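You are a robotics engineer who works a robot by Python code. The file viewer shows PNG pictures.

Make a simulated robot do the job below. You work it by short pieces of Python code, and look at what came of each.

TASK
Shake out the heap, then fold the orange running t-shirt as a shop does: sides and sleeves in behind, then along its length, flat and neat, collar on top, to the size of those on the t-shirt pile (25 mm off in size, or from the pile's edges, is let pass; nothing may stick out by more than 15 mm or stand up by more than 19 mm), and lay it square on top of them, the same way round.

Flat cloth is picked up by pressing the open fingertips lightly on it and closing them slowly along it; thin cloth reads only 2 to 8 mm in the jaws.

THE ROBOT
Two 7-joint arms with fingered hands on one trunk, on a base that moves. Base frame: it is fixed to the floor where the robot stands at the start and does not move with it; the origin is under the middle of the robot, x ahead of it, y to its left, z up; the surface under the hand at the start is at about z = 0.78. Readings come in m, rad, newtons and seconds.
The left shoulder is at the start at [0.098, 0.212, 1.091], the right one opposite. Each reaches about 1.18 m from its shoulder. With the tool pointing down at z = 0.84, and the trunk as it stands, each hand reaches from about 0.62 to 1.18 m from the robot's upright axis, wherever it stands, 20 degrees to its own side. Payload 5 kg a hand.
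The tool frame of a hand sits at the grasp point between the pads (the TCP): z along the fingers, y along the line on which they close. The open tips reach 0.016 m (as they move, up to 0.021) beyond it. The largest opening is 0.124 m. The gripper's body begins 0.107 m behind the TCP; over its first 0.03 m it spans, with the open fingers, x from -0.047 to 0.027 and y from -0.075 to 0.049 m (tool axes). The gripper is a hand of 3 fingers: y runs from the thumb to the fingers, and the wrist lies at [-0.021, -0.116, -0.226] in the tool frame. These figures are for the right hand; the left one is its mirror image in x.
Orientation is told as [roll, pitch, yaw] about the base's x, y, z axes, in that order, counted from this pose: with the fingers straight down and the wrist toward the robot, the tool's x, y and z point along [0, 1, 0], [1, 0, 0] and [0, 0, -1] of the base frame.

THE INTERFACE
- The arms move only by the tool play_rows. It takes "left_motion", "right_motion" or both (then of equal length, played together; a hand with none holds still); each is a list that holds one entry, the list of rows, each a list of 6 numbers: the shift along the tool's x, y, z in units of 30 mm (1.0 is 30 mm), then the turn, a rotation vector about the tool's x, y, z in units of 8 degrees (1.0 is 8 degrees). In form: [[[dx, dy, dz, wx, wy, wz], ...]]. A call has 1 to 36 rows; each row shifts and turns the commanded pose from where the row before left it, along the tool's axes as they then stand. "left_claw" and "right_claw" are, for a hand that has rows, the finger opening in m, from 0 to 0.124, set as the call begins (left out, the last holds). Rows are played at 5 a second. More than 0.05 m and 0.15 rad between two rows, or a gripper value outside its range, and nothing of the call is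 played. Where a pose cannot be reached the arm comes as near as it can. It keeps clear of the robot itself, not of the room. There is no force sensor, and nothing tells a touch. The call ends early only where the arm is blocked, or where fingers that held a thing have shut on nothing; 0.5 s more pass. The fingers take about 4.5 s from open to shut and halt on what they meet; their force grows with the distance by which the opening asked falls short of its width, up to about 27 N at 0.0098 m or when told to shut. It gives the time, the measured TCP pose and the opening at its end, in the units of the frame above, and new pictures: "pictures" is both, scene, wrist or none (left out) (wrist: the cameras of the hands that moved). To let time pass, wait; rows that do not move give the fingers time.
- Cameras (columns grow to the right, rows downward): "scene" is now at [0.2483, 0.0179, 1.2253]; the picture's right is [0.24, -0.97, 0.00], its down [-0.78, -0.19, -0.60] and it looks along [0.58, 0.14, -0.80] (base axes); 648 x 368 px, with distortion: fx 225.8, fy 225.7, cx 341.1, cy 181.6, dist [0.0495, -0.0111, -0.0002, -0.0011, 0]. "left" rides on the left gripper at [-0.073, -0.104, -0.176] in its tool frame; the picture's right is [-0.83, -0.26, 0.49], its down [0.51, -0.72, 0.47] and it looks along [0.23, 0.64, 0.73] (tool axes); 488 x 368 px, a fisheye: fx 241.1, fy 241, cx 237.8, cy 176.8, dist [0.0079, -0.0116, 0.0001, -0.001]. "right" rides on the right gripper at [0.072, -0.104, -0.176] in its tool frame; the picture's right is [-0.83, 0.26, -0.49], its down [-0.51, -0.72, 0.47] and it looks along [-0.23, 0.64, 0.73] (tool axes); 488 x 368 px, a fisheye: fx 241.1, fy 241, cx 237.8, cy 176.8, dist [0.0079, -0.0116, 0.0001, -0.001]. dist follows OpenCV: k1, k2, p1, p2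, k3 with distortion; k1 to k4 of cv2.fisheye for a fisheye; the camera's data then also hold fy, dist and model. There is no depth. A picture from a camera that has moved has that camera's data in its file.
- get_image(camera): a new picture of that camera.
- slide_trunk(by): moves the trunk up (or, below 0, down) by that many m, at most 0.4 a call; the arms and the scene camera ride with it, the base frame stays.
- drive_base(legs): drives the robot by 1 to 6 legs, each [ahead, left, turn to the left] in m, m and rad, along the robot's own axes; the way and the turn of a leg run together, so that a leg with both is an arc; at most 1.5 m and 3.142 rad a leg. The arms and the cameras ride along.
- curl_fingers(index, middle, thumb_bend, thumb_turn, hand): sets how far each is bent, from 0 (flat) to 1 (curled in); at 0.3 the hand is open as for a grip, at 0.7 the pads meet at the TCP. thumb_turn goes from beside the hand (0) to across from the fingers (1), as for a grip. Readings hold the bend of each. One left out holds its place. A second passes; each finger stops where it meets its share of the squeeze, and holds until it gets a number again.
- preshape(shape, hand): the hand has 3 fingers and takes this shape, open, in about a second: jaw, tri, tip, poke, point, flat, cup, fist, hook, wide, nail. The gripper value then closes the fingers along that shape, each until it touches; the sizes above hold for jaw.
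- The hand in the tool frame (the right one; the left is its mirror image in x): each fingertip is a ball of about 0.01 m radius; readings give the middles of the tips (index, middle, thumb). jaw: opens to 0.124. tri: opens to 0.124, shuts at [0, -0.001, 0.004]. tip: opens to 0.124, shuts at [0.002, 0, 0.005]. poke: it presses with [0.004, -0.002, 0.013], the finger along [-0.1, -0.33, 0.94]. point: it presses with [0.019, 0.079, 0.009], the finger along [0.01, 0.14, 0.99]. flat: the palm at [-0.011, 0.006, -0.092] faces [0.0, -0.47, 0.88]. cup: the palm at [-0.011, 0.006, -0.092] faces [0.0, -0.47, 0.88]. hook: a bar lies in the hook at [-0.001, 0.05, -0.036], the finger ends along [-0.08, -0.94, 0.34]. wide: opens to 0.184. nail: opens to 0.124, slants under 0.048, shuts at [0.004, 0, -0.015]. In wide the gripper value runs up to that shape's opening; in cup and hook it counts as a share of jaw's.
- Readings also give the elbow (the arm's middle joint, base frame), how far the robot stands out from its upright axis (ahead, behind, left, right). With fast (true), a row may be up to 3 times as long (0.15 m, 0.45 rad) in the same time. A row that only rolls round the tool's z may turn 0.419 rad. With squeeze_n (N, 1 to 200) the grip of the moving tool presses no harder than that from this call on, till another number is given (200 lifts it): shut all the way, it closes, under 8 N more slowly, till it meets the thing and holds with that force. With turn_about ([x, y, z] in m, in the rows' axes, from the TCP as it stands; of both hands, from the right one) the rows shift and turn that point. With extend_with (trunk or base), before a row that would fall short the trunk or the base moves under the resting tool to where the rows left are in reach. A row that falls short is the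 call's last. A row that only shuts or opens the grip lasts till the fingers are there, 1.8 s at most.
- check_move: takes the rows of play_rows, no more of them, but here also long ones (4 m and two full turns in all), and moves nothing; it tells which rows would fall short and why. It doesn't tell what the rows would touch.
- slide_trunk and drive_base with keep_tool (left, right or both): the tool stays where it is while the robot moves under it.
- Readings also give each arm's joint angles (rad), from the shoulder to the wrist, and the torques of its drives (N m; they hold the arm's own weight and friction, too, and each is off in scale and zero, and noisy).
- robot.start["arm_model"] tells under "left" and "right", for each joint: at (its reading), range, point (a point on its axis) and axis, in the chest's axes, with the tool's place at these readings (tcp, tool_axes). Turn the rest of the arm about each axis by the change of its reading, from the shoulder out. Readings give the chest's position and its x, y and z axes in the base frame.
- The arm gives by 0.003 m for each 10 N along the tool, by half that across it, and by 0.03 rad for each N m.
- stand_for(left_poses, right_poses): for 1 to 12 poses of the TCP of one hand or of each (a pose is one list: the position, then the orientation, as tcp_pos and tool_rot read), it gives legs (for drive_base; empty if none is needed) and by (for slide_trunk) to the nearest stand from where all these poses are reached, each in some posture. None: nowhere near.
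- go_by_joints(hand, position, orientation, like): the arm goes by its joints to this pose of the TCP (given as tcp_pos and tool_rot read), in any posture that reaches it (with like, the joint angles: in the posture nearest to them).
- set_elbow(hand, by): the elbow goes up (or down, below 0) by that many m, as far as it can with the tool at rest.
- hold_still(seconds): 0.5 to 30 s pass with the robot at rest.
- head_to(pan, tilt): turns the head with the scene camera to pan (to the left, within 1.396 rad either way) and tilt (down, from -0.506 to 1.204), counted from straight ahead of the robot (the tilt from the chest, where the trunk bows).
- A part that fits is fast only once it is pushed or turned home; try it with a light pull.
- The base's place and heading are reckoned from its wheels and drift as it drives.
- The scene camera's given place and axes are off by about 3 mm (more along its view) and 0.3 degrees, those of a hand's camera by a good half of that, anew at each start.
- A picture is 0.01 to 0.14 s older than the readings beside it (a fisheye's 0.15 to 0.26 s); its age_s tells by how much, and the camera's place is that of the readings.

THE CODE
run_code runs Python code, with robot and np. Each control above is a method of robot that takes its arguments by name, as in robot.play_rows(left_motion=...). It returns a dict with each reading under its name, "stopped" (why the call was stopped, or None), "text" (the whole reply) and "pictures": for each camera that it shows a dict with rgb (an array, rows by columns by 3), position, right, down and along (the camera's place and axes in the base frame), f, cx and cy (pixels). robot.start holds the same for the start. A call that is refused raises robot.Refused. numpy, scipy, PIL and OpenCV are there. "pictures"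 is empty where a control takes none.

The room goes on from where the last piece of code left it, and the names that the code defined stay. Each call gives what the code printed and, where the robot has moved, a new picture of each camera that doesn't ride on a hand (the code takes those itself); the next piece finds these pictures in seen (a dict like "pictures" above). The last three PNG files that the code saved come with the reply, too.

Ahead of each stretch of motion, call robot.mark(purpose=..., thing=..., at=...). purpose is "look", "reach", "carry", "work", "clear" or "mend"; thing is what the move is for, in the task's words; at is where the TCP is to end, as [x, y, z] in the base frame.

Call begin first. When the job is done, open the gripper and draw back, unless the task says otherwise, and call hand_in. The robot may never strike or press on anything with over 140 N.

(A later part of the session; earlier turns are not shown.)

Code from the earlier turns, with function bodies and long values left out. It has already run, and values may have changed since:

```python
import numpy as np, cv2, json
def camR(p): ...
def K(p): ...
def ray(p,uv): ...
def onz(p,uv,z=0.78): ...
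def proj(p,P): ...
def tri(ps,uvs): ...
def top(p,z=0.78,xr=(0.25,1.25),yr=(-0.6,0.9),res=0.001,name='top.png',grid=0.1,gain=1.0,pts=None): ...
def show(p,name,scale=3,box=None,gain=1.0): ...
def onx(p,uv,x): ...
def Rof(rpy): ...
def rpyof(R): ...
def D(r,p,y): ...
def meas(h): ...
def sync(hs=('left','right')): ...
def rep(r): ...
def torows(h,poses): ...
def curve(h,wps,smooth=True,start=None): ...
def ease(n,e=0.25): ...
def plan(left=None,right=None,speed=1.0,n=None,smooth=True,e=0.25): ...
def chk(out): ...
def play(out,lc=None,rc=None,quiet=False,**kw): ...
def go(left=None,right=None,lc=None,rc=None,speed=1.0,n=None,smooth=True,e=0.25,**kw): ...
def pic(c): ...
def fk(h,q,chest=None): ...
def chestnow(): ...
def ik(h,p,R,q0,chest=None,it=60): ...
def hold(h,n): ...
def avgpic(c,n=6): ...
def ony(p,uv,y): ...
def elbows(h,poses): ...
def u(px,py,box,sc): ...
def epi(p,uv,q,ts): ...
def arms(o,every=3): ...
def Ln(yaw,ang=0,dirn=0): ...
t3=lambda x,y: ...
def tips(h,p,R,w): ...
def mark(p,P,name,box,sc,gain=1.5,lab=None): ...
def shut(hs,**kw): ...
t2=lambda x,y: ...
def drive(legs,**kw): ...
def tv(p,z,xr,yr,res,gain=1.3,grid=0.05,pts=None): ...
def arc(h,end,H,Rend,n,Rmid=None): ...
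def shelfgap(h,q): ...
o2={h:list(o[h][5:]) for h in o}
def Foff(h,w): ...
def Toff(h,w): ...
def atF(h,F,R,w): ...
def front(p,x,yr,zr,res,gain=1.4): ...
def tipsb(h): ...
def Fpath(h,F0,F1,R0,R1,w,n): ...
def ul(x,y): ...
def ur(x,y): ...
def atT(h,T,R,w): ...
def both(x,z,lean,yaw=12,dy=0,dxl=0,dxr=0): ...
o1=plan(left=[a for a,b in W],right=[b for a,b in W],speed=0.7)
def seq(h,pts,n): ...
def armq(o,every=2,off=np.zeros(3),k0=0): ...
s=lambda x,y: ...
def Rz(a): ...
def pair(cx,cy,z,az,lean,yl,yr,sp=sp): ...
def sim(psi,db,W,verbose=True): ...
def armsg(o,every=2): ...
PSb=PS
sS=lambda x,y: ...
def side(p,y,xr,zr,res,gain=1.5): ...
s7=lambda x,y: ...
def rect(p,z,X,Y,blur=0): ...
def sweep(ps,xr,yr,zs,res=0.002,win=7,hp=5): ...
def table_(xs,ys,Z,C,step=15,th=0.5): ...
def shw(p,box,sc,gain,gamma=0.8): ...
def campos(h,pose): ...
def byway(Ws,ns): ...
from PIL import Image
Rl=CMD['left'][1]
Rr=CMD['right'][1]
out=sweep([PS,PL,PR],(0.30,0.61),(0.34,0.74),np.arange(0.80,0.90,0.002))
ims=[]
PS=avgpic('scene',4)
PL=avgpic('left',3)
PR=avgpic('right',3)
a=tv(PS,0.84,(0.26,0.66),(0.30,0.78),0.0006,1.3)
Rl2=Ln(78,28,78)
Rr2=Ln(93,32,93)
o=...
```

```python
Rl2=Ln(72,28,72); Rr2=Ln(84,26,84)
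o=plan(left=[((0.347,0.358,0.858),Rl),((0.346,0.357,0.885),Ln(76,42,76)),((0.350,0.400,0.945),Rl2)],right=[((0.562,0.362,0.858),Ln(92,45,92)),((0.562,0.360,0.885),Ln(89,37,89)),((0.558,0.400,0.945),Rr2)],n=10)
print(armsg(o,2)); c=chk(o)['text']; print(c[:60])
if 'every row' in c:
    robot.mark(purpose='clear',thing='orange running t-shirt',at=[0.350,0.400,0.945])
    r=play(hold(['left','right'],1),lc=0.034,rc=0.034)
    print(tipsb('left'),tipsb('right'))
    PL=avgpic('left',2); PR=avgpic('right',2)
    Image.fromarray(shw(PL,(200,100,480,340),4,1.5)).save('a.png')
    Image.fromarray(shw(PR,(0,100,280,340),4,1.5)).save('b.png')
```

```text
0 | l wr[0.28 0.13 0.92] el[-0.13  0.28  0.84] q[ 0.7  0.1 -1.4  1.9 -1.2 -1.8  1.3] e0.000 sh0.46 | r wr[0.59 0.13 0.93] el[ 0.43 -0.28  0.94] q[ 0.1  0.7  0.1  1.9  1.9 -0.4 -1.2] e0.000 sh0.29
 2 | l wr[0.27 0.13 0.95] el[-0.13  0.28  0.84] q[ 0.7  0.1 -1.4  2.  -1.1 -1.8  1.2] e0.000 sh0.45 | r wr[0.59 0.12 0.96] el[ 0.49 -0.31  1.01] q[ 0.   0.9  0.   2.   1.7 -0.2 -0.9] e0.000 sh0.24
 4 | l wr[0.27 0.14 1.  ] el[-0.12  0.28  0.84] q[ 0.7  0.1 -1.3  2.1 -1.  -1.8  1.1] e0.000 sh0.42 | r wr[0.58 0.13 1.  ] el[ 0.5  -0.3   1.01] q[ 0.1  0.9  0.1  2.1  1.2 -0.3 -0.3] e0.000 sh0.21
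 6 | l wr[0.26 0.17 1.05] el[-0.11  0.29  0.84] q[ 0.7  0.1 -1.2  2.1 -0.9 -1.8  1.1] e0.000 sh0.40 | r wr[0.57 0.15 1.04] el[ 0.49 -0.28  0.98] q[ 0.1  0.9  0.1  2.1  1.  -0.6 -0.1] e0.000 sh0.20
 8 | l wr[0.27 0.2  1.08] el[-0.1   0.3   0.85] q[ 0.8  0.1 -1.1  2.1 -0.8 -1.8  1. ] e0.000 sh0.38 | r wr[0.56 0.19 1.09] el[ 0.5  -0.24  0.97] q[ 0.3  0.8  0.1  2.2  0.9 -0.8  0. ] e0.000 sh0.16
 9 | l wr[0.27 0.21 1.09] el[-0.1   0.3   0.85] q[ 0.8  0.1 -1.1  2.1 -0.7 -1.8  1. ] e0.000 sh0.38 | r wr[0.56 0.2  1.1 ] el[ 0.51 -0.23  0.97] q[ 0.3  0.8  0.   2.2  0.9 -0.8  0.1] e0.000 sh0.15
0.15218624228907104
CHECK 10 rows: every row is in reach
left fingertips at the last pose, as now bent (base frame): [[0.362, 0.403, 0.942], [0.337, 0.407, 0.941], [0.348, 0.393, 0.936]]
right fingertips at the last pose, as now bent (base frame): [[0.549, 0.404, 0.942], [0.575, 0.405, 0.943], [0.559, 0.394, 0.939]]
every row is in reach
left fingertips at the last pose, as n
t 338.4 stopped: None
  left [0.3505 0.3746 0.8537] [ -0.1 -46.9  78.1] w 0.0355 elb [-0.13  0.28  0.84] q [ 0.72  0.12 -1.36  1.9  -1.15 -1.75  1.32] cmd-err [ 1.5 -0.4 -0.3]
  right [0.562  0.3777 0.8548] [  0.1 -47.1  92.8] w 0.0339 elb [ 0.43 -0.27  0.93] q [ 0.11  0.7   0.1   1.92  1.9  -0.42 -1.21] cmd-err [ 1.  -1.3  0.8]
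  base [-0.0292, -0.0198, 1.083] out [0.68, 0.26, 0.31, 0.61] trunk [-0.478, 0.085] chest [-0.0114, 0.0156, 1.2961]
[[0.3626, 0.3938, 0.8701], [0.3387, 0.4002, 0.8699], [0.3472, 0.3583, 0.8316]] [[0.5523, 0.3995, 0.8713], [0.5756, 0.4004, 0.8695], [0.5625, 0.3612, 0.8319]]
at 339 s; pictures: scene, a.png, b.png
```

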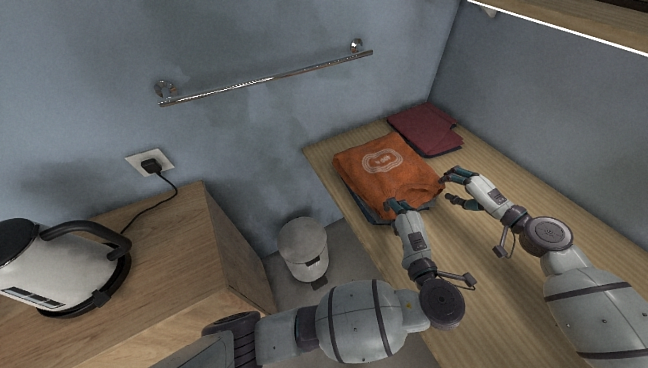

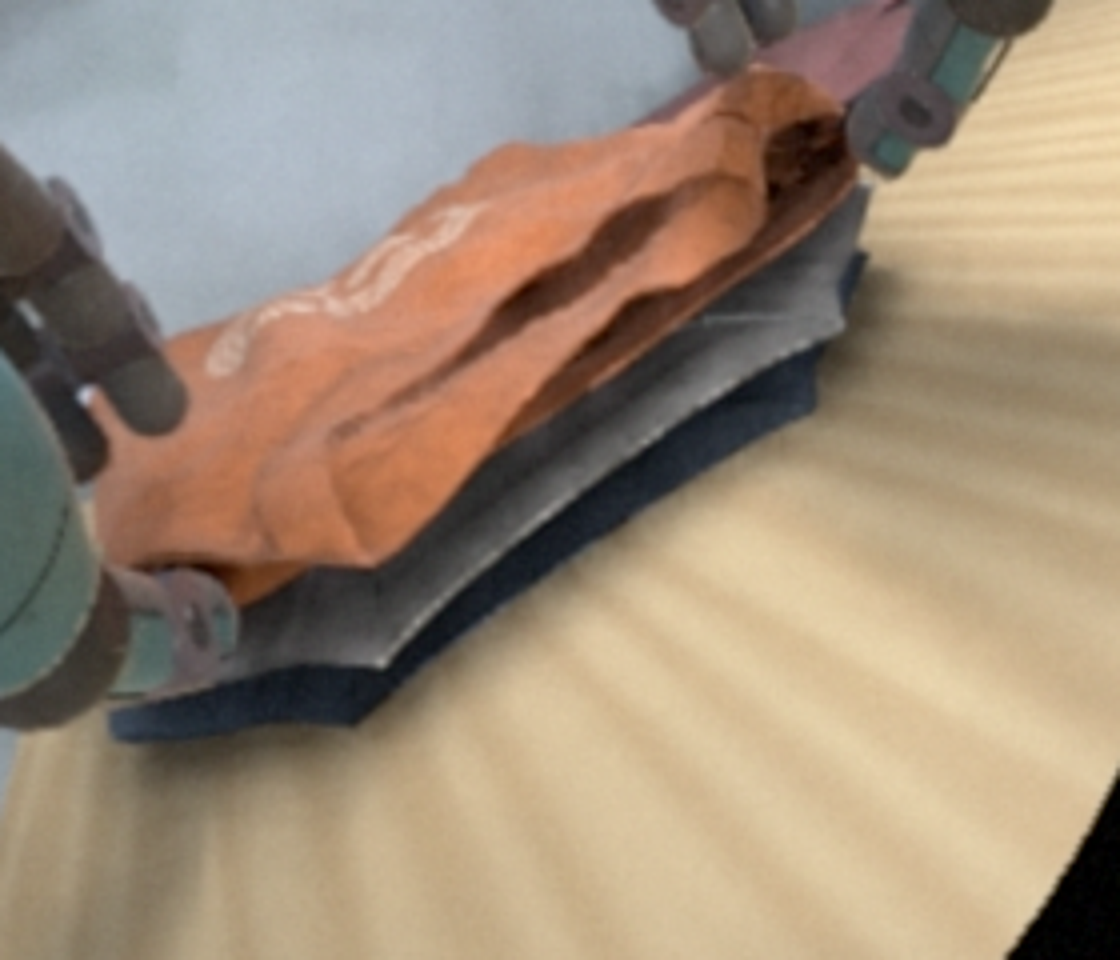

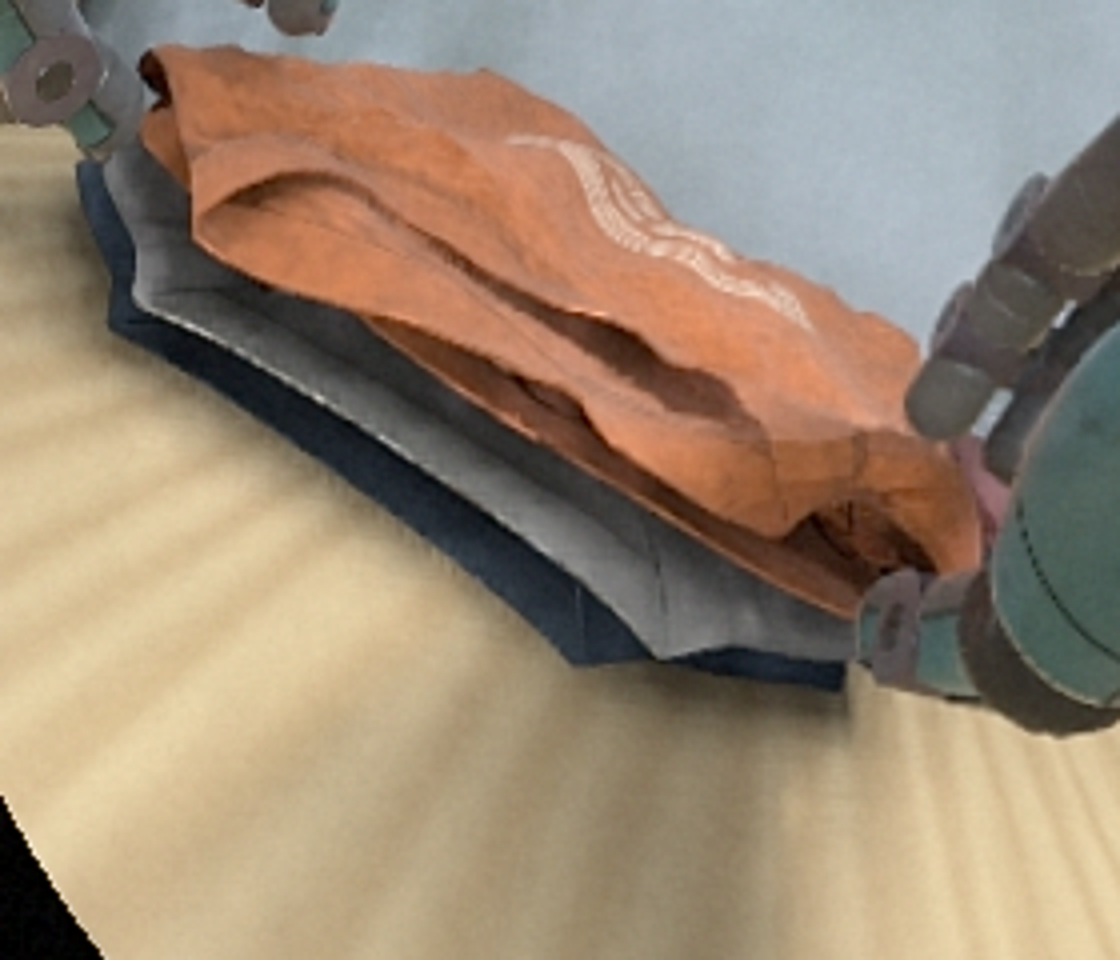

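```python
play(o)
PS=avgpic('scene',4); PL=avgpic('left',3); PR=avgpic('right',3)
show(PL,'a.png',2,None,1.3) if False else Image.fromarray(np.hstack([shw(PL,(120,40,488,368),2,1.4),shw(PR,(0,40,368,368),2,1.4)])).save('a.png')
Image.fromarray(shw(PS,(310,110,470,250),6,1.2)).save('b.png')
a=tv(PS,0.84,(0.26,0.66),(0.30,0.78),0.0006,1.3)
Image.fromarray(a).save('c.png')
out=sweep([PL,PR],(0.30,0.61),(0.34,0.74),np.arange(0.80,0.90,0.002))
table_(*out,step=10,th=0.5)
out=sweep([PS,PL,PR],(0.30,0.61),(0.34,0.74),np.arange(0.80,0.90,0.002))
table_(*out,step=10,th=0.4)
```

```text
t 341.3 stopped: None
  left [0.3512 0.3996 0.9449] [  0.1 -28.1  72.2] w 0.0354 elb [-0.09  0.3   0.85] q [ 0.78  0.06 -1.12  2.14 -0.74 -1.82  0.97] cmd-err [ 1.2 -0.4 -0.1]
  right [0.5591 0.3987 0.9452] [  0.  -26.1  83.7] w 0.0339 elb [ 0.5  -0.22  0.97] q [ 0.31  0.83  0.05  2.17  0.85 -0.82  0.06] cmd-err [ 1.1 -1.3  0.2]
  base [-0.0292, -0.0198, 1.083] out [0.7, 0.26, 0.3, 0.66] trunk [-0.478, 0.085] chest [-0.0114, 0.0157, 1.2963]
       0.74  0.72  0.70  0.68  0.66  0.64  0.62  0.60  0.58  0.56  0.54  0.52  0.50  0.48  0.46  0.44  0.42  0.40  0.38  0.36
0.610   840   842   848   844   842   840   840   840   840   832   832   800   814   812     .   894     .   828   826   826
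0.590   856     .   850   844   842   840   840   840   840   832   834     .     .     .     .     .     .     .     .   826
0.570   854     .     .   846   844   842   842   842   842     .     .     .     .     .     .     .     .   848     .     .
0.550     .     .     .     .     .   848   846   846   844   842     .     .   838   840   844   850   852   848   846   800
0.530   822     .     .     .     .   852   854   852   848   846   846   848   842   844   848   852   852   848   800   800
0.510   856   822     .     .   848   854   856   854   852   848   846   848   856     .   846   848   850   848   806   804
0.490   854     .     .   842   850   854   858   858   856   856   854   854   858   866   842   846   848   848   806   806
0.470   852     .     .     .   850   854   860   864   856   856   856   856   860   870   844   846   846   846   806   806
0.450   870   872     .     .   850   856   860   862   852   854   856   852   856   842   846   848   848   842   814   814
0.430   868     .     .     .   852   858   860   858   858   856   858   854   854   850   802   814   828   836   842   862
0.410   882     .     .     .   848   856   856   856   858   858   860   858   854   854   830   834   834   838   838   800
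0.390   898     .     .   834   840   846   850   852   854   854   854   854   852   854   832   840   842   840   838   800
0.370     .     .     .     .   840   844   848   850   850   850   852   854     .   854   856   836   840   840     .     .
0.350     .     .     .     .     .     .     .   846   848   850     .     .     .   856   856     .     .     .     .     .
0.330     .     .     .     .     .     .     .     .     .     .     .     .     .   854     .     .     .     .     .     .
0.310   856     .     .     .     .   880   882   884   820   820     .     .     .   808   810     .     .     .     .     .
       0.74  0.72  0.70  0.68  0.66  0.64  0.62  0.60  0.58  0.56  0.54  0.52  0.50  0.48  0.46  0.44  0.42  0.40  0.38  0.36
0.610   838   842   846   840   838   838   838   840   840   832   834     .   814   812   810     .     .   846   854   854
0.590   840   842   848   840   838   838   840   840   840   834   834     .     .     .     .     .     .   848   824   824
0.570     .     .   852   852   846   842   842   842   842   840   838     .     .     .     .     .   850   840   824   824
0.550   860     .     .   856   856   852   848   846   846   848   848     .     .     .     .     .   854   846   830   828
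0.530     .     .     .     .     .   852   852   852   850   850   852   850     .     .     .     .     .   848   846   804
0.510     .     .     .     .   852   852   852   854   854   854   852   848     .     .     .     .     .     .     .   808
0.490     .     .     .     .   850   850   852   854   856   854   844   844     .     .   870     .     .     .     .     .
0.470     .     .     .     .   848   850   852   854   856   854   822   844     .   838     .     .   844     .     .     .
0.450     .     .     .     .   848   852   852   852   854   854     .     .   884   886     .     .     .     .     .     .
0.430     .     .     .     .     .   858   856   854   854   856   862     .     .     .     .     .     .     .   800   800
0.410     .     .     .     .     .   860   860   860   858   860   862   864     .     .   814   816   822   800   800   800
0.390     .     .     .     .     .   860   860   858   856   854   856   856     .     .   852   846   844   846     .   804
0.370     .     .     .     .     .     .   858   854   852   852   852   854     .     .   856   846   844   846     .   800
0.350     .     .     .     .     .     .     .     .   854   854     .     .     .     .     .     .     .     .     .     .
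0.330     .     .     .     .     .     .     .   836     .     .     .     .     .     .     .     .     .   814   824   836
0.310     .     .     .     .     .     .   834   838     .   868     .   886     .     .     .     .     .   812   816   826
at 341 s; pictures: scene, a.png, b.png, c.png
```

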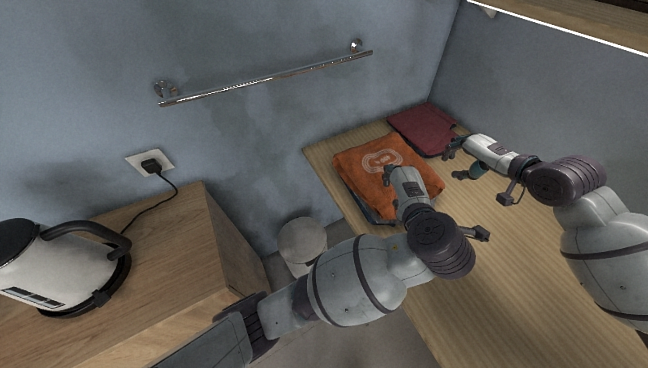

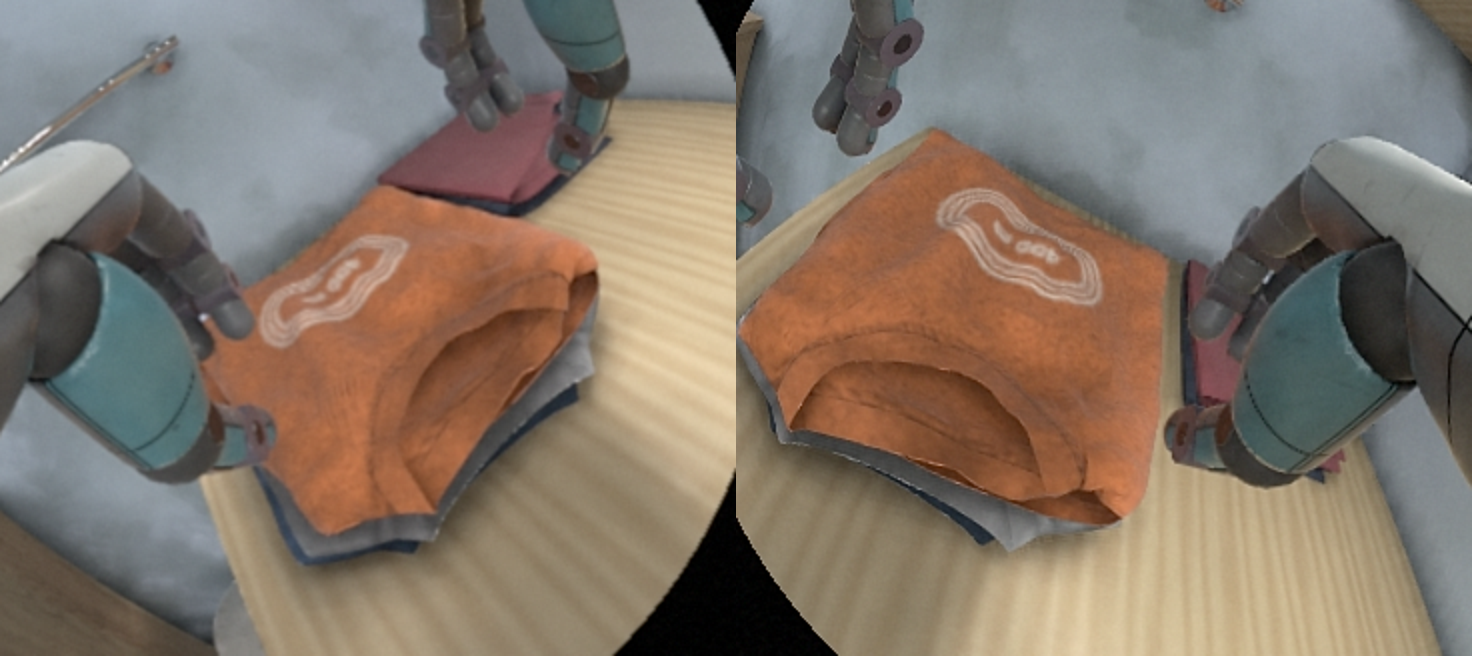

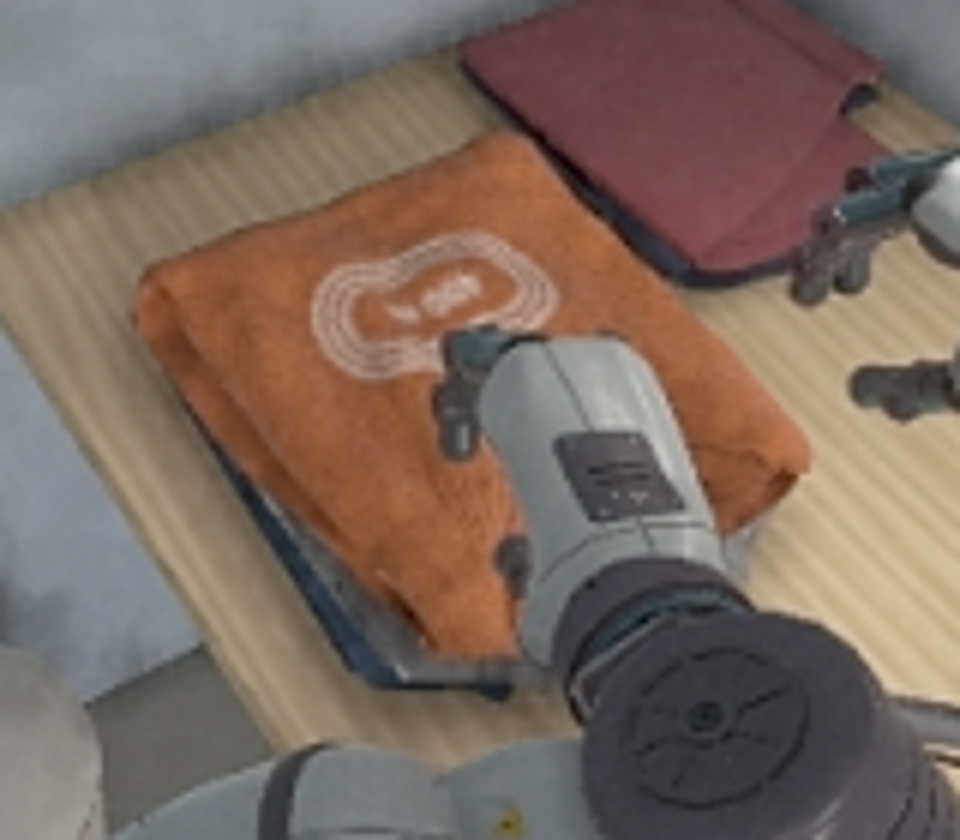

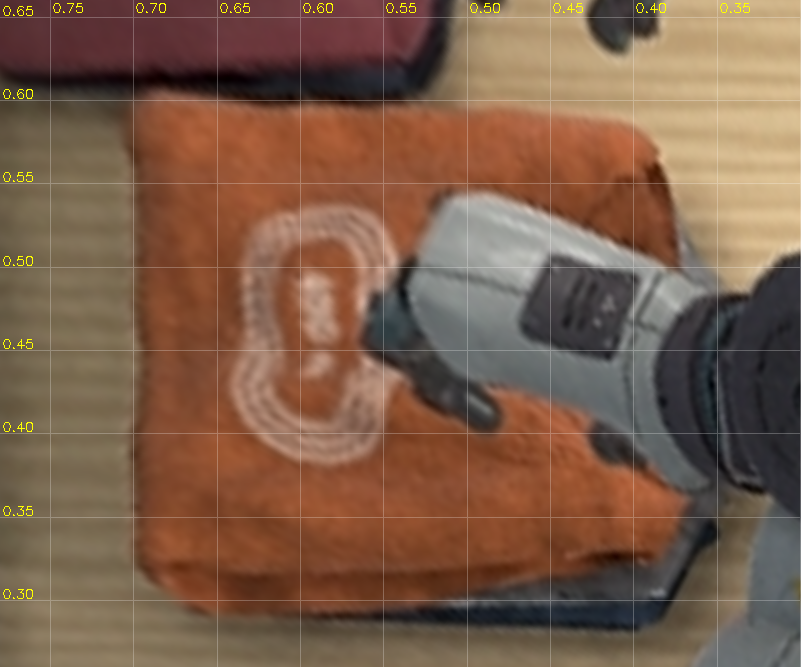

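```python
PS1,PL1,PR1=PS,PL,PR
ims=[tv(p_,0.843,(0.27,0.64),(0.32,0.76),0.0006,1.4,0.05) for p_ in (PL,PR)]
Image.fromarray(np.hstack(ims)).save('a.png')
Image.fromarray(shw(PL,(200,110,440,340),4,1.4)).save('b.png')
Image.fromarray(shw(PR,(0,90,260,330),4,1.4)).save('c.png')
print(PL['position'],PR['position'],PS['position'])
```

```text
[0.3672 0.2105 1.0511] [0.4691 0.236  1.0582] [0.0587 0.1475 1.4407]
at 341 s; pictures: a.png, b.png, c.png
```

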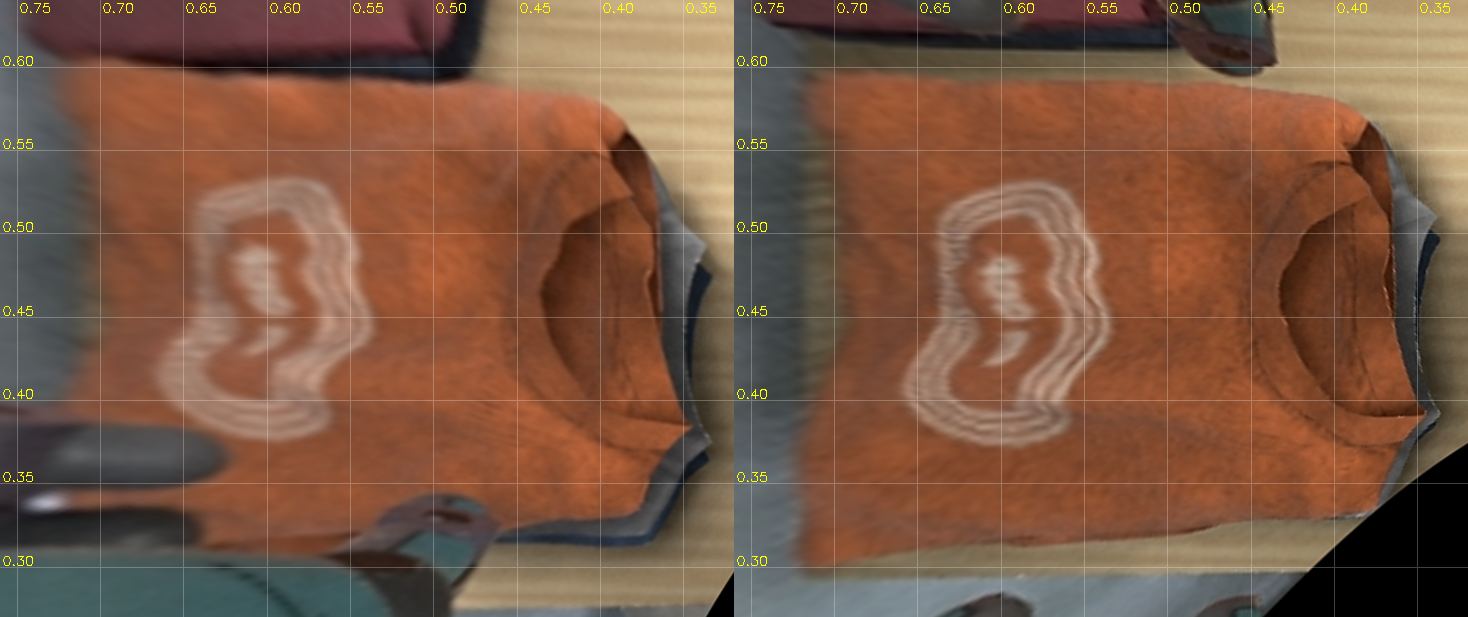

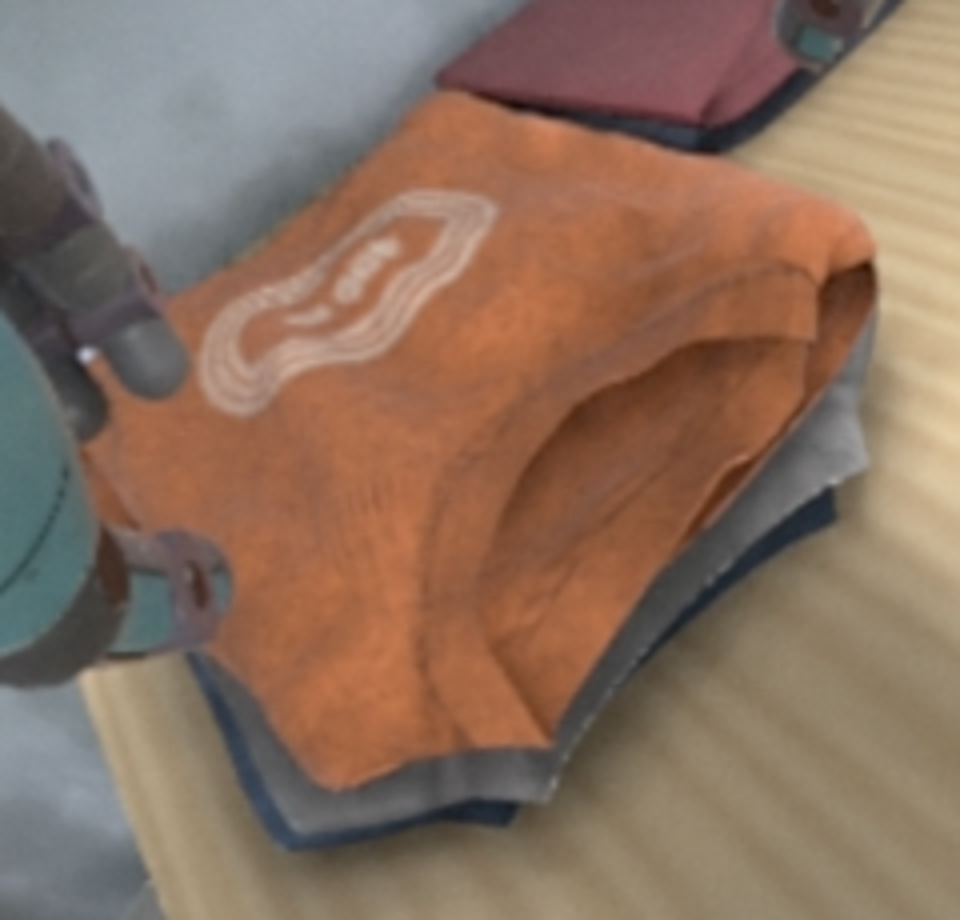

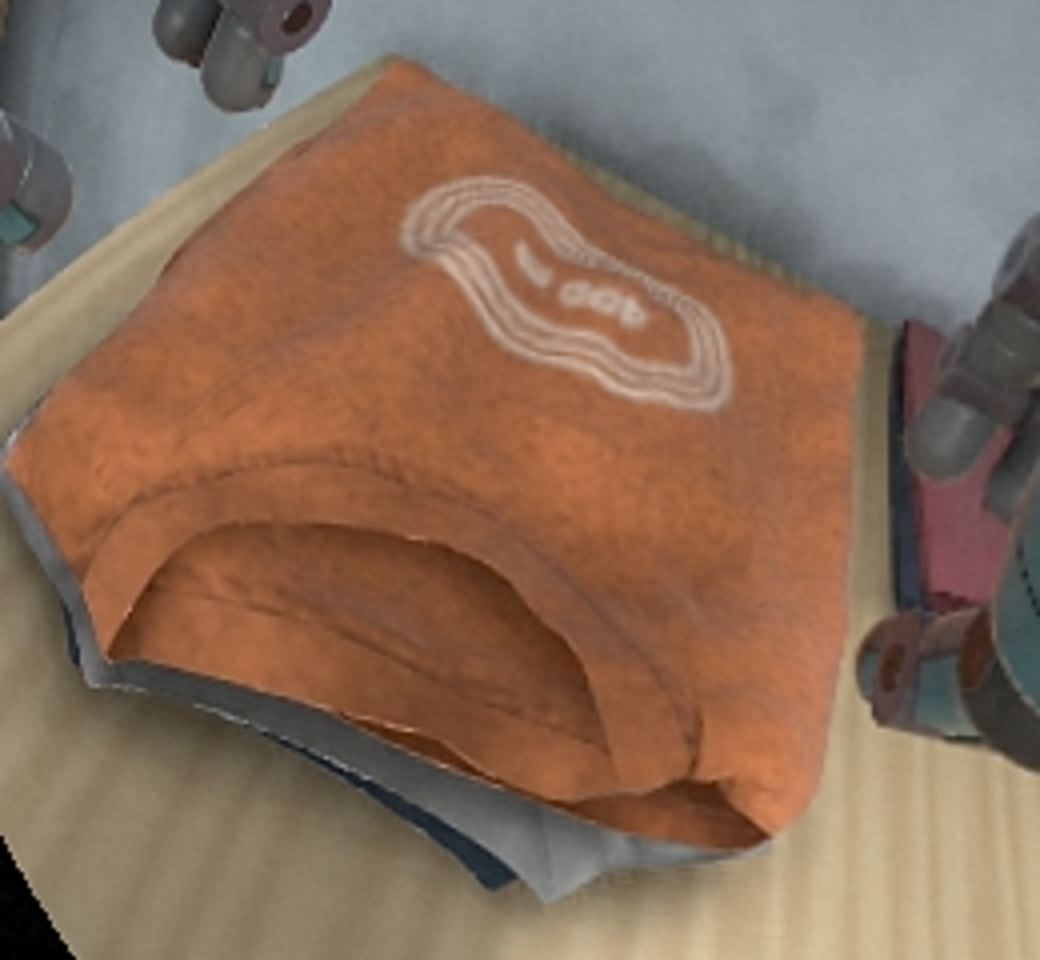

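```python
def c4(o,u,v,s=4): return (o[0]+u/s-0.5+0.5/s,o[1]+v/s-0.5+0.5/s)
oL=(200,110); oR=(0,90); oS=(310,110)
print('near fold corner',tri([PR,PS],[c4(oR,398,58),c4(oS,146,272,6)]))
print('far fold corner',tri([PL,PR,PS],[c4(oL,445,94),c4(oR,862,322),c4(oS,500,130,6)]))
print('near shoulder',tri([PL,PR,PS],[c4(oL,335,790),c4(oR,6,468),c4(oS,437,657,6)]))
print('near tip',tri([PL,PR],[c4(oL,553,745),c4(oR,107,658)]))
print('grey near tip',tri([PL,PR],[c4(oL,545,802),c4(oR,90,686)]))
print('grey far tip',tri([PL,PR],[c4(oL,868,466),c4(oR,548,903)]))
print('far collar inner pt',tri([PL,PR],[c4(oL,812,342),c4(oR,620,790)]))
print('far collar seam',tri([PL,PR],[c4(oL,818,285),c4(oR,690,778)]))
print('far shoulder',tri([PL,PR,PS],[c4(oL,872,262),c4(oR,775,835),c4(oS,805,470,6)]))
print('front neck',tri([PL,PR],[c4(oL,590,395),c4(oR,425,540)]))
Image.fromarray(np.vstack([front(PS,0.315,(0.33,0.76),(0.76,0.90),0.0004),front(PS,0.59,(0.33,0.76),(0.76,0.90),0.0004)])).save('a.png')
Image.fromarray(np.vstack([side(p_,0.685,(0.27,0.64),(0.80,0.89),0.0004) for p_ in (PS,PL,PR)])).save('b.png')
```

```text
near fold corner (array([0.3117, 0.6786, 0.8585]), [0.0011321539033165122, 0.0011321539033164922])
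far fold corner (array([0.5936, 0.6984, 0.8458]), [0.00264506987924508, 0.0004552020350785845, 0.003078810922308735])
near shoulder (array([0.3299, 0.3864, 0.8299]), [0.0027739226016643354, 0.003121048522894623, 0.0018189546659058298])
near tip (array([0.3864, 0.3544, 0.8272]), [0.0006713972369598739, 0.0006713972369597643])
grey near tip (array([0.3763, 0.3581, 0.7991]), [0.001051905010258846, 0.0010519050102589334])
grey far tip (array([0.5191, 0.361 , 0.7994]), [0.0013968830893012316, 0.0013968830893014257])
far collar inner pt (array([0.5233, 0.3801, 0.8418]), [0.0012869028587246445, 0.0012869028587246625])
far collar seam (array([0.5401, 0.3883, 0.8478]), [0.0016240645665158361, 0.0016240645665158617])
far shoulder (array([0.5727, 0.3894, 0.833 ]), [0.0030628230828258184, 0.001922138392254074, 0.0018923741567383639])
front neck (array([0.4533, 0.3986, 0.8775]), [0.0007441727796117685, 0.0007441727796117788])
at 341 s; pictures: a.png, b.png
```

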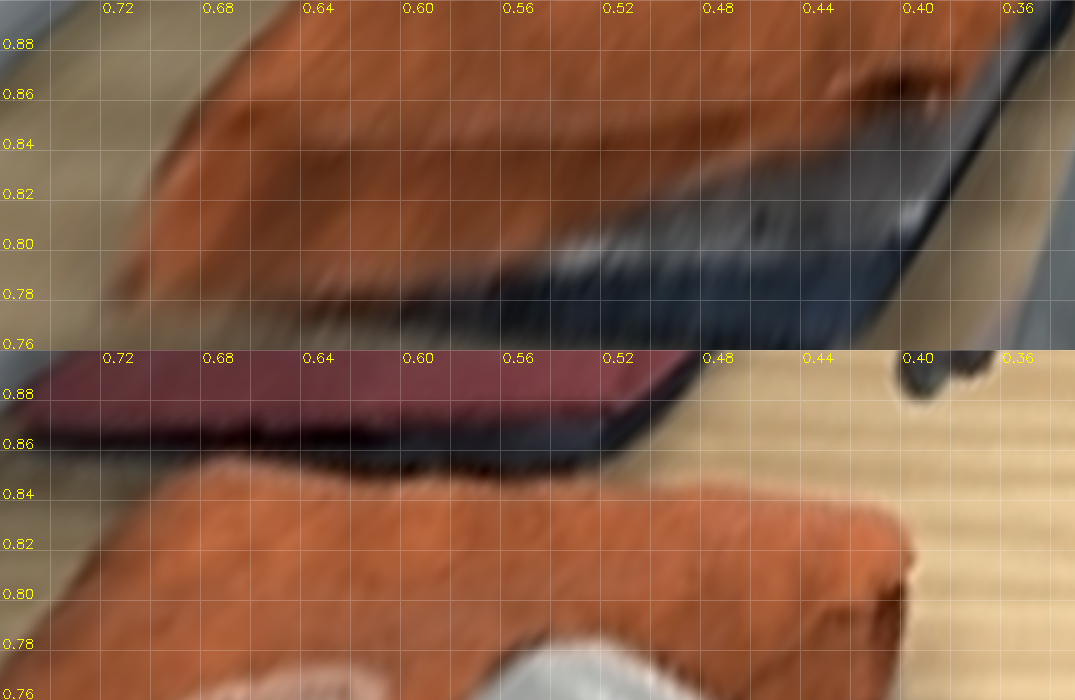

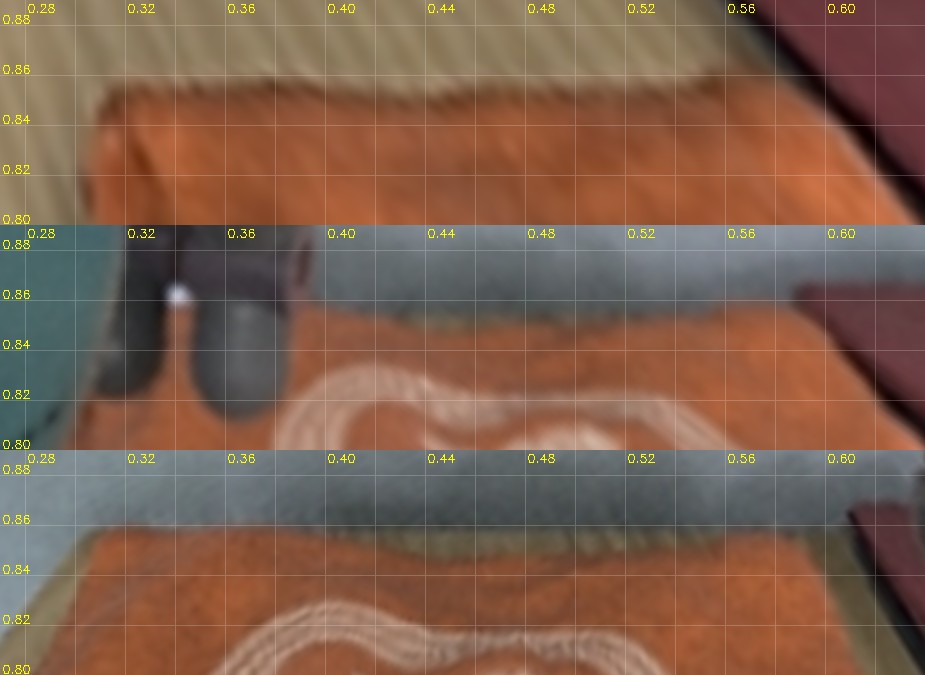

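```python
PS=avgpic('scene',10); PL=avgpic('left',10); PR=avgpic('right',10)
PS1,PL1,PR1=PS,PL,PR
zs=np.arange(0.77,0.89,0.001)
import matplotlib
from matplotlib import cm
def hm(out,th=0.5,lo=0.80,hi=0.88,sc=4):
    xs,ys,Z,C=out
    a=(matplotlib.colormaps['turbo'](np.clip((Z-lo)/(hi-lo),0,1))[...,:3]*255).astype(np.uint8); a[C<th]=0
    a=cv2.resize(a,None,fx=sc,fy=sc,interpolation=cv2.INTER_NEAREST); res=(xs[0]-xs[1])/sc
    for x in np.arange(0.25,0.7,0.05):
        r_=int((xs[0]-x)/res); cv2.line(a,(0,r_),(a.shape[1],r_),(128,128,128),1); cv2.putText(a,'%.2f'%x,(2,r_-2),0,0.4,(255,255,255),1)
    for y in np.arange(0.25,0.8,0.05):
        c=int((ys[0]-y)/res); cv2.line(a,(c,0),(c,a.shape[0]),(128,128,128),1); cv2.putText(a,'%.2f'%y,(c+2,12),0,0.4,(255,255,255),1)
    bar=(matplotlib.colormaps['turbo'](np.linspace(1,0,a.shape[0]))[:,None,:3]*255).astype(np.uint8).repeat(50,1).copy()
    for z in np.arange(lo,hi+1e-6,0.01): cv2.putText(bar,'%.0f'%(z*1000),(2,int((hi-z)/(hi-lo)*(a.shape[0]-14))+12),0,0.45,(0,0,0),1)
    return np.hstack([a,bar])
o1=sweep([PL,PR],(0.28,0.64),(0.30,0.74),zs,0.002,5,4)
o2=sweep([PS,PR],(0.28,0.64),(0.30,0.74),zs,0.002,7,5)
Image.fromarray(hm(o1,0.55)).save('a.png'); Image.fromarray(hm(o2,0.5)).save('b.png')
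ot=sweep([PL,PR],(0.36,0.64),(0.26,0.33),zs,0.002,9,5); table_(*ot,step=10,th=0.5)
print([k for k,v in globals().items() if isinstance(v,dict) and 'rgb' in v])
```

```text
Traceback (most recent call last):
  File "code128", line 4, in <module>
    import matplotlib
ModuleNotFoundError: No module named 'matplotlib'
at 341 s; pictures: none, as the robot has not moved
```

```python
def turbo(v): return cv2.applyColorMap((np.clip(v,0,1)*255).astype(np.uint8),cv2.COLORMAP_TURBO)[...,::-1].copy()
def hm(out,th=0.5,lo=0.80,hi=0.88,sc=4):
    xs,ys,Z,C=out
    a=turbo((Z-lo)/(hi-lo)); a[C<th]=0
    a=cv2.resize(a,None,fx=sc,fy=sc,interpolation=cv2.INTER_NEAREST); res=(xs[0]-xs[1])/sc
    for x in np.arange(0.25,0.7,0.05):
        r_=int((xs[0]-x)/res); cv2.line(a,(0,r_),(a.shape[1],r_),(128,128,128),1); cv2.putText(a,'%.2f'%x,(2,r_-2),0,0.4,(255,255,255),1)
    for y in np.arange(0.25,0.8,0.05):
        c=int((ys[0]-y)/res); cv2.line(a,(c,0),(c,a.shape[0]),(128,128,128),1); cv2.putText(a,'%.2f'%y,(c+2,12),0,0.4,(255,255,255),1)
    bar=turbo(np.linspace(1,0,a.shape[0])[:,None].repeat(50,1))
    for z in np.arange(lo,hi+1e-6,0.01): cv2.putText(bar,'%.0f'%(z*1000),(2,int((hi-z)/(hi-lo)*(a.shape[0]-14))+12),0,0.45,(0,0,0),1)
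    return np.hstack([a,bar])
o1=sweep([PL,PR],(0.28,0.64),(0.30,0.74),zs,0.002,5,4)
o2=sweep([PS,PR],(0.28,0.64),(0.30,0.74),zs,0.002,7,5)
Image.fromarray(hm(o1,0.55)).save('a.png'); Image.fromarray(hm(o2,0.5)).save('b.png')
ot=sweep([PL,PR],(0.36,0.64),(0.26,0.33),zs,0.002,9,5); table_(*ot,step=10,th=0.5)
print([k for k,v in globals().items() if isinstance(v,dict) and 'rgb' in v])
Image.fromarray(np.hstack([tv(PSb,0.803,(0.26,0.66),(0.32,0.76),0.0007,1.3),tv(PS,0.803,(0.26,0.66),(0.32,0.76),0.0007,1.3)])).save('c.png')
```

```text
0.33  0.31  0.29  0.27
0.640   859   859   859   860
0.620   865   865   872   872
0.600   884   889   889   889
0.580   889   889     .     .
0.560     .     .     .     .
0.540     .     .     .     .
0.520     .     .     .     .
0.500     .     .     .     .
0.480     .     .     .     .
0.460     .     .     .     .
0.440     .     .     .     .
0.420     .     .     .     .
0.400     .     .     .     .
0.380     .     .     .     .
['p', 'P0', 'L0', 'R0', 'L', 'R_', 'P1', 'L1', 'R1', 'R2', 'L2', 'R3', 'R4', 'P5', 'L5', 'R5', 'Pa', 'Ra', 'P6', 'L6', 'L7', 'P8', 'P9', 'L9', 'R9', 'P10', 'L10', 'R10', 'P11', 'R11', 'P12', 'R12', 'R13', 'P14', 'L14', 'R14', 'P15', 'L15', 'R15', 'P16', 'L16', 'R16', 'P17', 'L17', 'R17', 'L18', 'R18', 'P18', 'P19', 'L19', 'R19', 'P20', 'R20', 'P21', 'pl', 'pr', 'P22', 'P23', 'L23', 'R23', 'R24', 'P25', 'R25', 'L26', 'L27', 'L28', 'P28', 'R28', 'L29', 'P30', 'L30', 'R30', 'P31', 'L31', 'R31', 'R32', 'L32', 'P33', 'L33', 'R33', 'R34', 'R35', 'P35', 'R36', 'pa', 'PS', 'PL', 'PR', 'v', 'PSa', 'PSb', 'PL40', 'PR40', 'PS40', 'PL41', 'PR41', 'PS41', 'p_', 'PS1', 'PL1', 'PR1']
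at 341 s; pictures: a.png, b.png, c.png
```

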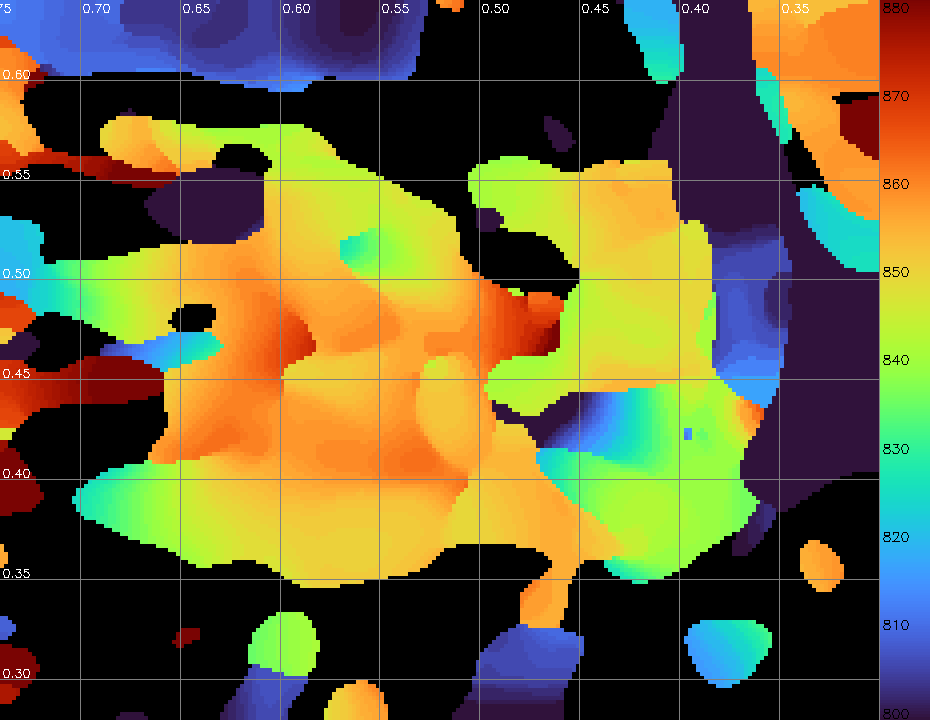

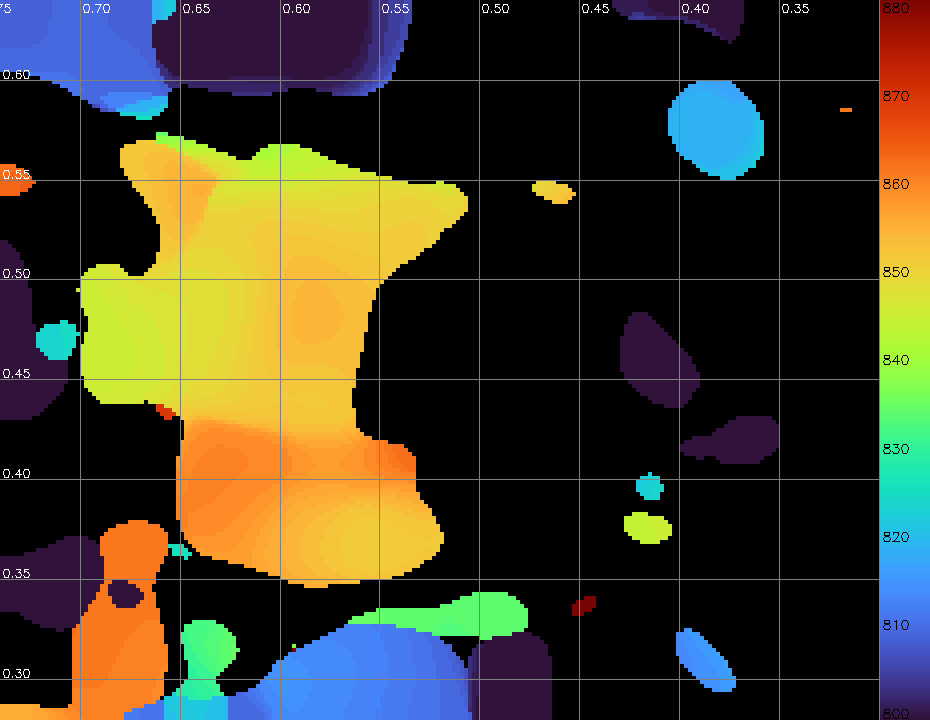

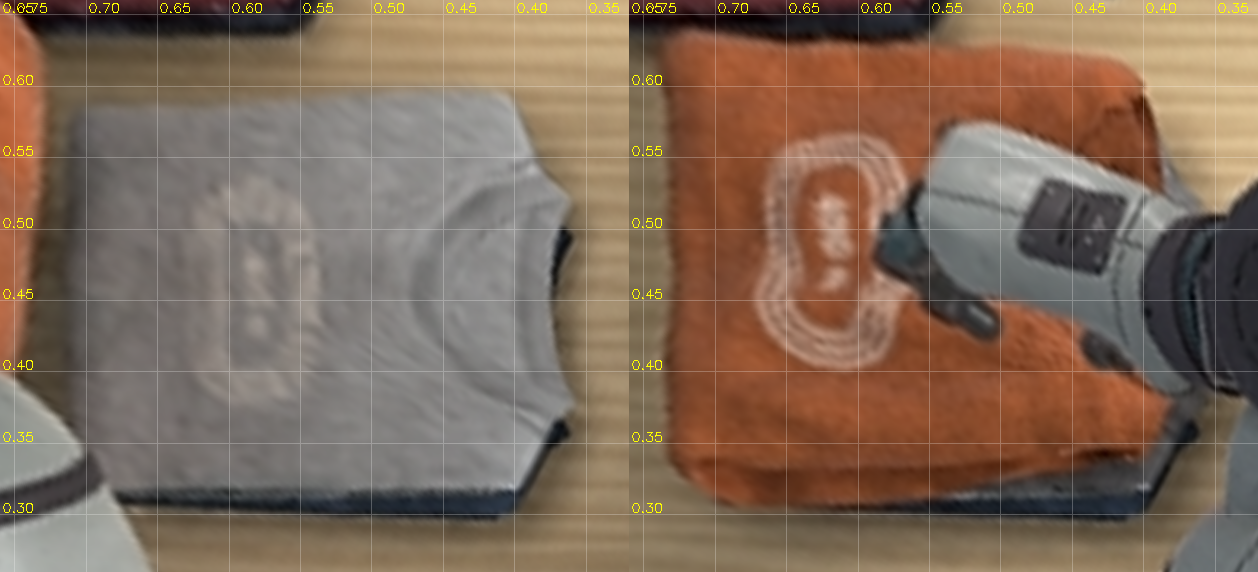

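```python
o=plan(left=[((0.285,0.545,0.93),Ln(74,28,74))],right=[((0.685,0.545,0.93),Ln(88,28,88))],n=9)
print(armsg(o,2)); c=chk(o)['text']; print(c[:60])
for h in o: print(h,campos(h,*o[h][-1]) if campos.__code__.co_argcount>=3 else '')
```

```text
0 | l wr[0.26 0.22 1.09] el[-0.1   0.31  0.85] q[ 0.8  0.1 -1.1  2.2 -0.7 -1.8  1. ] e0.000 sh0.38 | r wr[0.57 0.2  1.1 ] el[ 0.51 -0.22  0.97] q[ 0.3  0.8  0.   2.1  0.9 -0.8  0. ] e0.000 sh0.15
 2 | l wr[0.25 0.25 1.09] el[-0.12  0.32  0.85] q[ 0.8  0.1 -1.   2.2 -0.7 -1.8  1. ] e0.000 sh0.40 | r wr[0.6  0.24 1.09] el[ 0.53 -0.18  0.97] q[ 0.5  0.8 -0.1  2.   0.9 -0.8 -0. ] e0.000 sh0.14
 4 | l wr[0.23 0.29 1.08] el[-0.15  0.34  0.86] q[ 0.8  0.2 -1.   2.2 -0.6 -1.7  1. ] e0.000 sh0.41 | r wr[0.64 0.28 1.08] el[ 0.54 -0.14  0.98] q[ 0.6  0.8 -0.1  1.9  1.  -0.8 -0.1] e0.000 sh0.14
 6 | l wr[0.22 0.33 1.08] el[-0.17  0.35  0.86] q[ 0.8  0.2 -0.9  2.2 -0.6 -1.7  1. ] e0.000 sh0.43 | r wr[0.68 0.31 1.08] el[ 0.55 -0.1   0.98] q[ 0.7  0.8 -0.2  1.7  1.1 -0.7 -0.3] e0.000 sh0.15
 8 | l wr[0.21 0.35 1.07] el[-0.18  0.36  0.87] q[ 0.8  0.3 -0.9  2.2 -0.5 -1.6  1. ] e0.000 sh0.44 | r wr[0.7  0.34 1.07] el[ 0.55 -0.07  0.98] q[ 0.8  0.8 -0.2  1.6  1.2 -0.7 -0.4] e0.000 sh0.15
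0.1409872786599276
CHECK 9 rows: every row is in reach
left fingertips at the last pose, as now bent (base frame): [[0.301, 0.566, 0.938], [0.278, 0.574, 0.938], [0.28, 0.522, 0.914]]
right fingertips at the last pose, as now bent (base frame): [[0.679, 0.57, 0.939], [0.702, 0.569, 0.939], [0.685, 0.521, 0.914]]
every row is in reach
left fingertips at the last pose, as n
left 
right
at 341 s; pictures: scene
```

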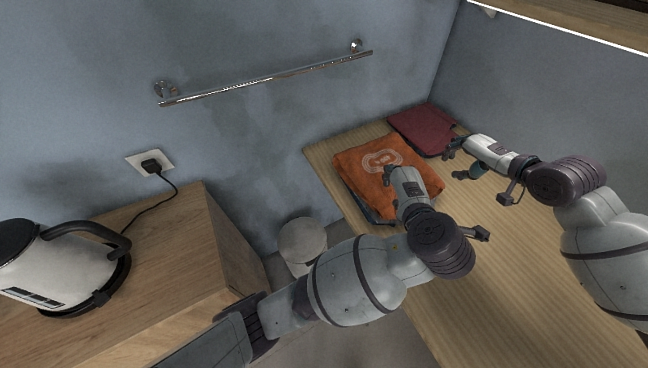

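```python
print({h:campos(h,o[h][-1]).round(3) for h in o})
robot.mark(purpose='reach',thing='orange running t-shirt',at=[0.285,0.545,0.93])
play(o)
PS=avgpic('scene',8); PL=avgpic('left',8); PR=avgpic('right',8)
PS2,PL2,PR2=PS,PL,PR
print(PL['position'],PR['position'])
ims=[tv(p_,0.825,(0.26,0.66),(0.33,0.76),0.0006,1.4,0.02) for p_ in (PL,PR)]
Image.fromarray(np.hstack(ims)).save('a.png')
show(PL,'b.png',2,None,1.3); show(PR,'c.png',2,None,1.3)
```

```text
{'left': array([0.307, 0.357, 1.037]), 'right': array([0.607, 0.373, 1.037])}
t 343.7 stopped: None
  left [0.2866 0.5444 0.9292] [  0.2 -28.   73.7] w 0.0354 elb [-0.18  0.36  0.87] q [ 0.8   0.27 -0.9   2.15 -0.52 -1.64  0.98] cmd-err [ 1.6 -0.6 -0.8]
  right [0.6861 0.5437 0.9308] [  0.  -28.   87.9] w 0.0339 elb [ 0.55 -0.07  0.98] q [ 0.8   0.77 -0.24  1.62  1.17 -0.74 -0.35] cmd-err [ 1.1 -1.3  0.8]
  base [-0.0292, -0.0198, 1.083] out [0.89, 0.26, 0.4, 0.63] trunk [-0.478, 0.085] chest [-0.0114, 0.0153, 1.2962]
[0.3082 0.3559 1.0357] [0.608  0.3714 1.038 ]
at 344 s; pictures: scene, a.png, b.png, c.png
```

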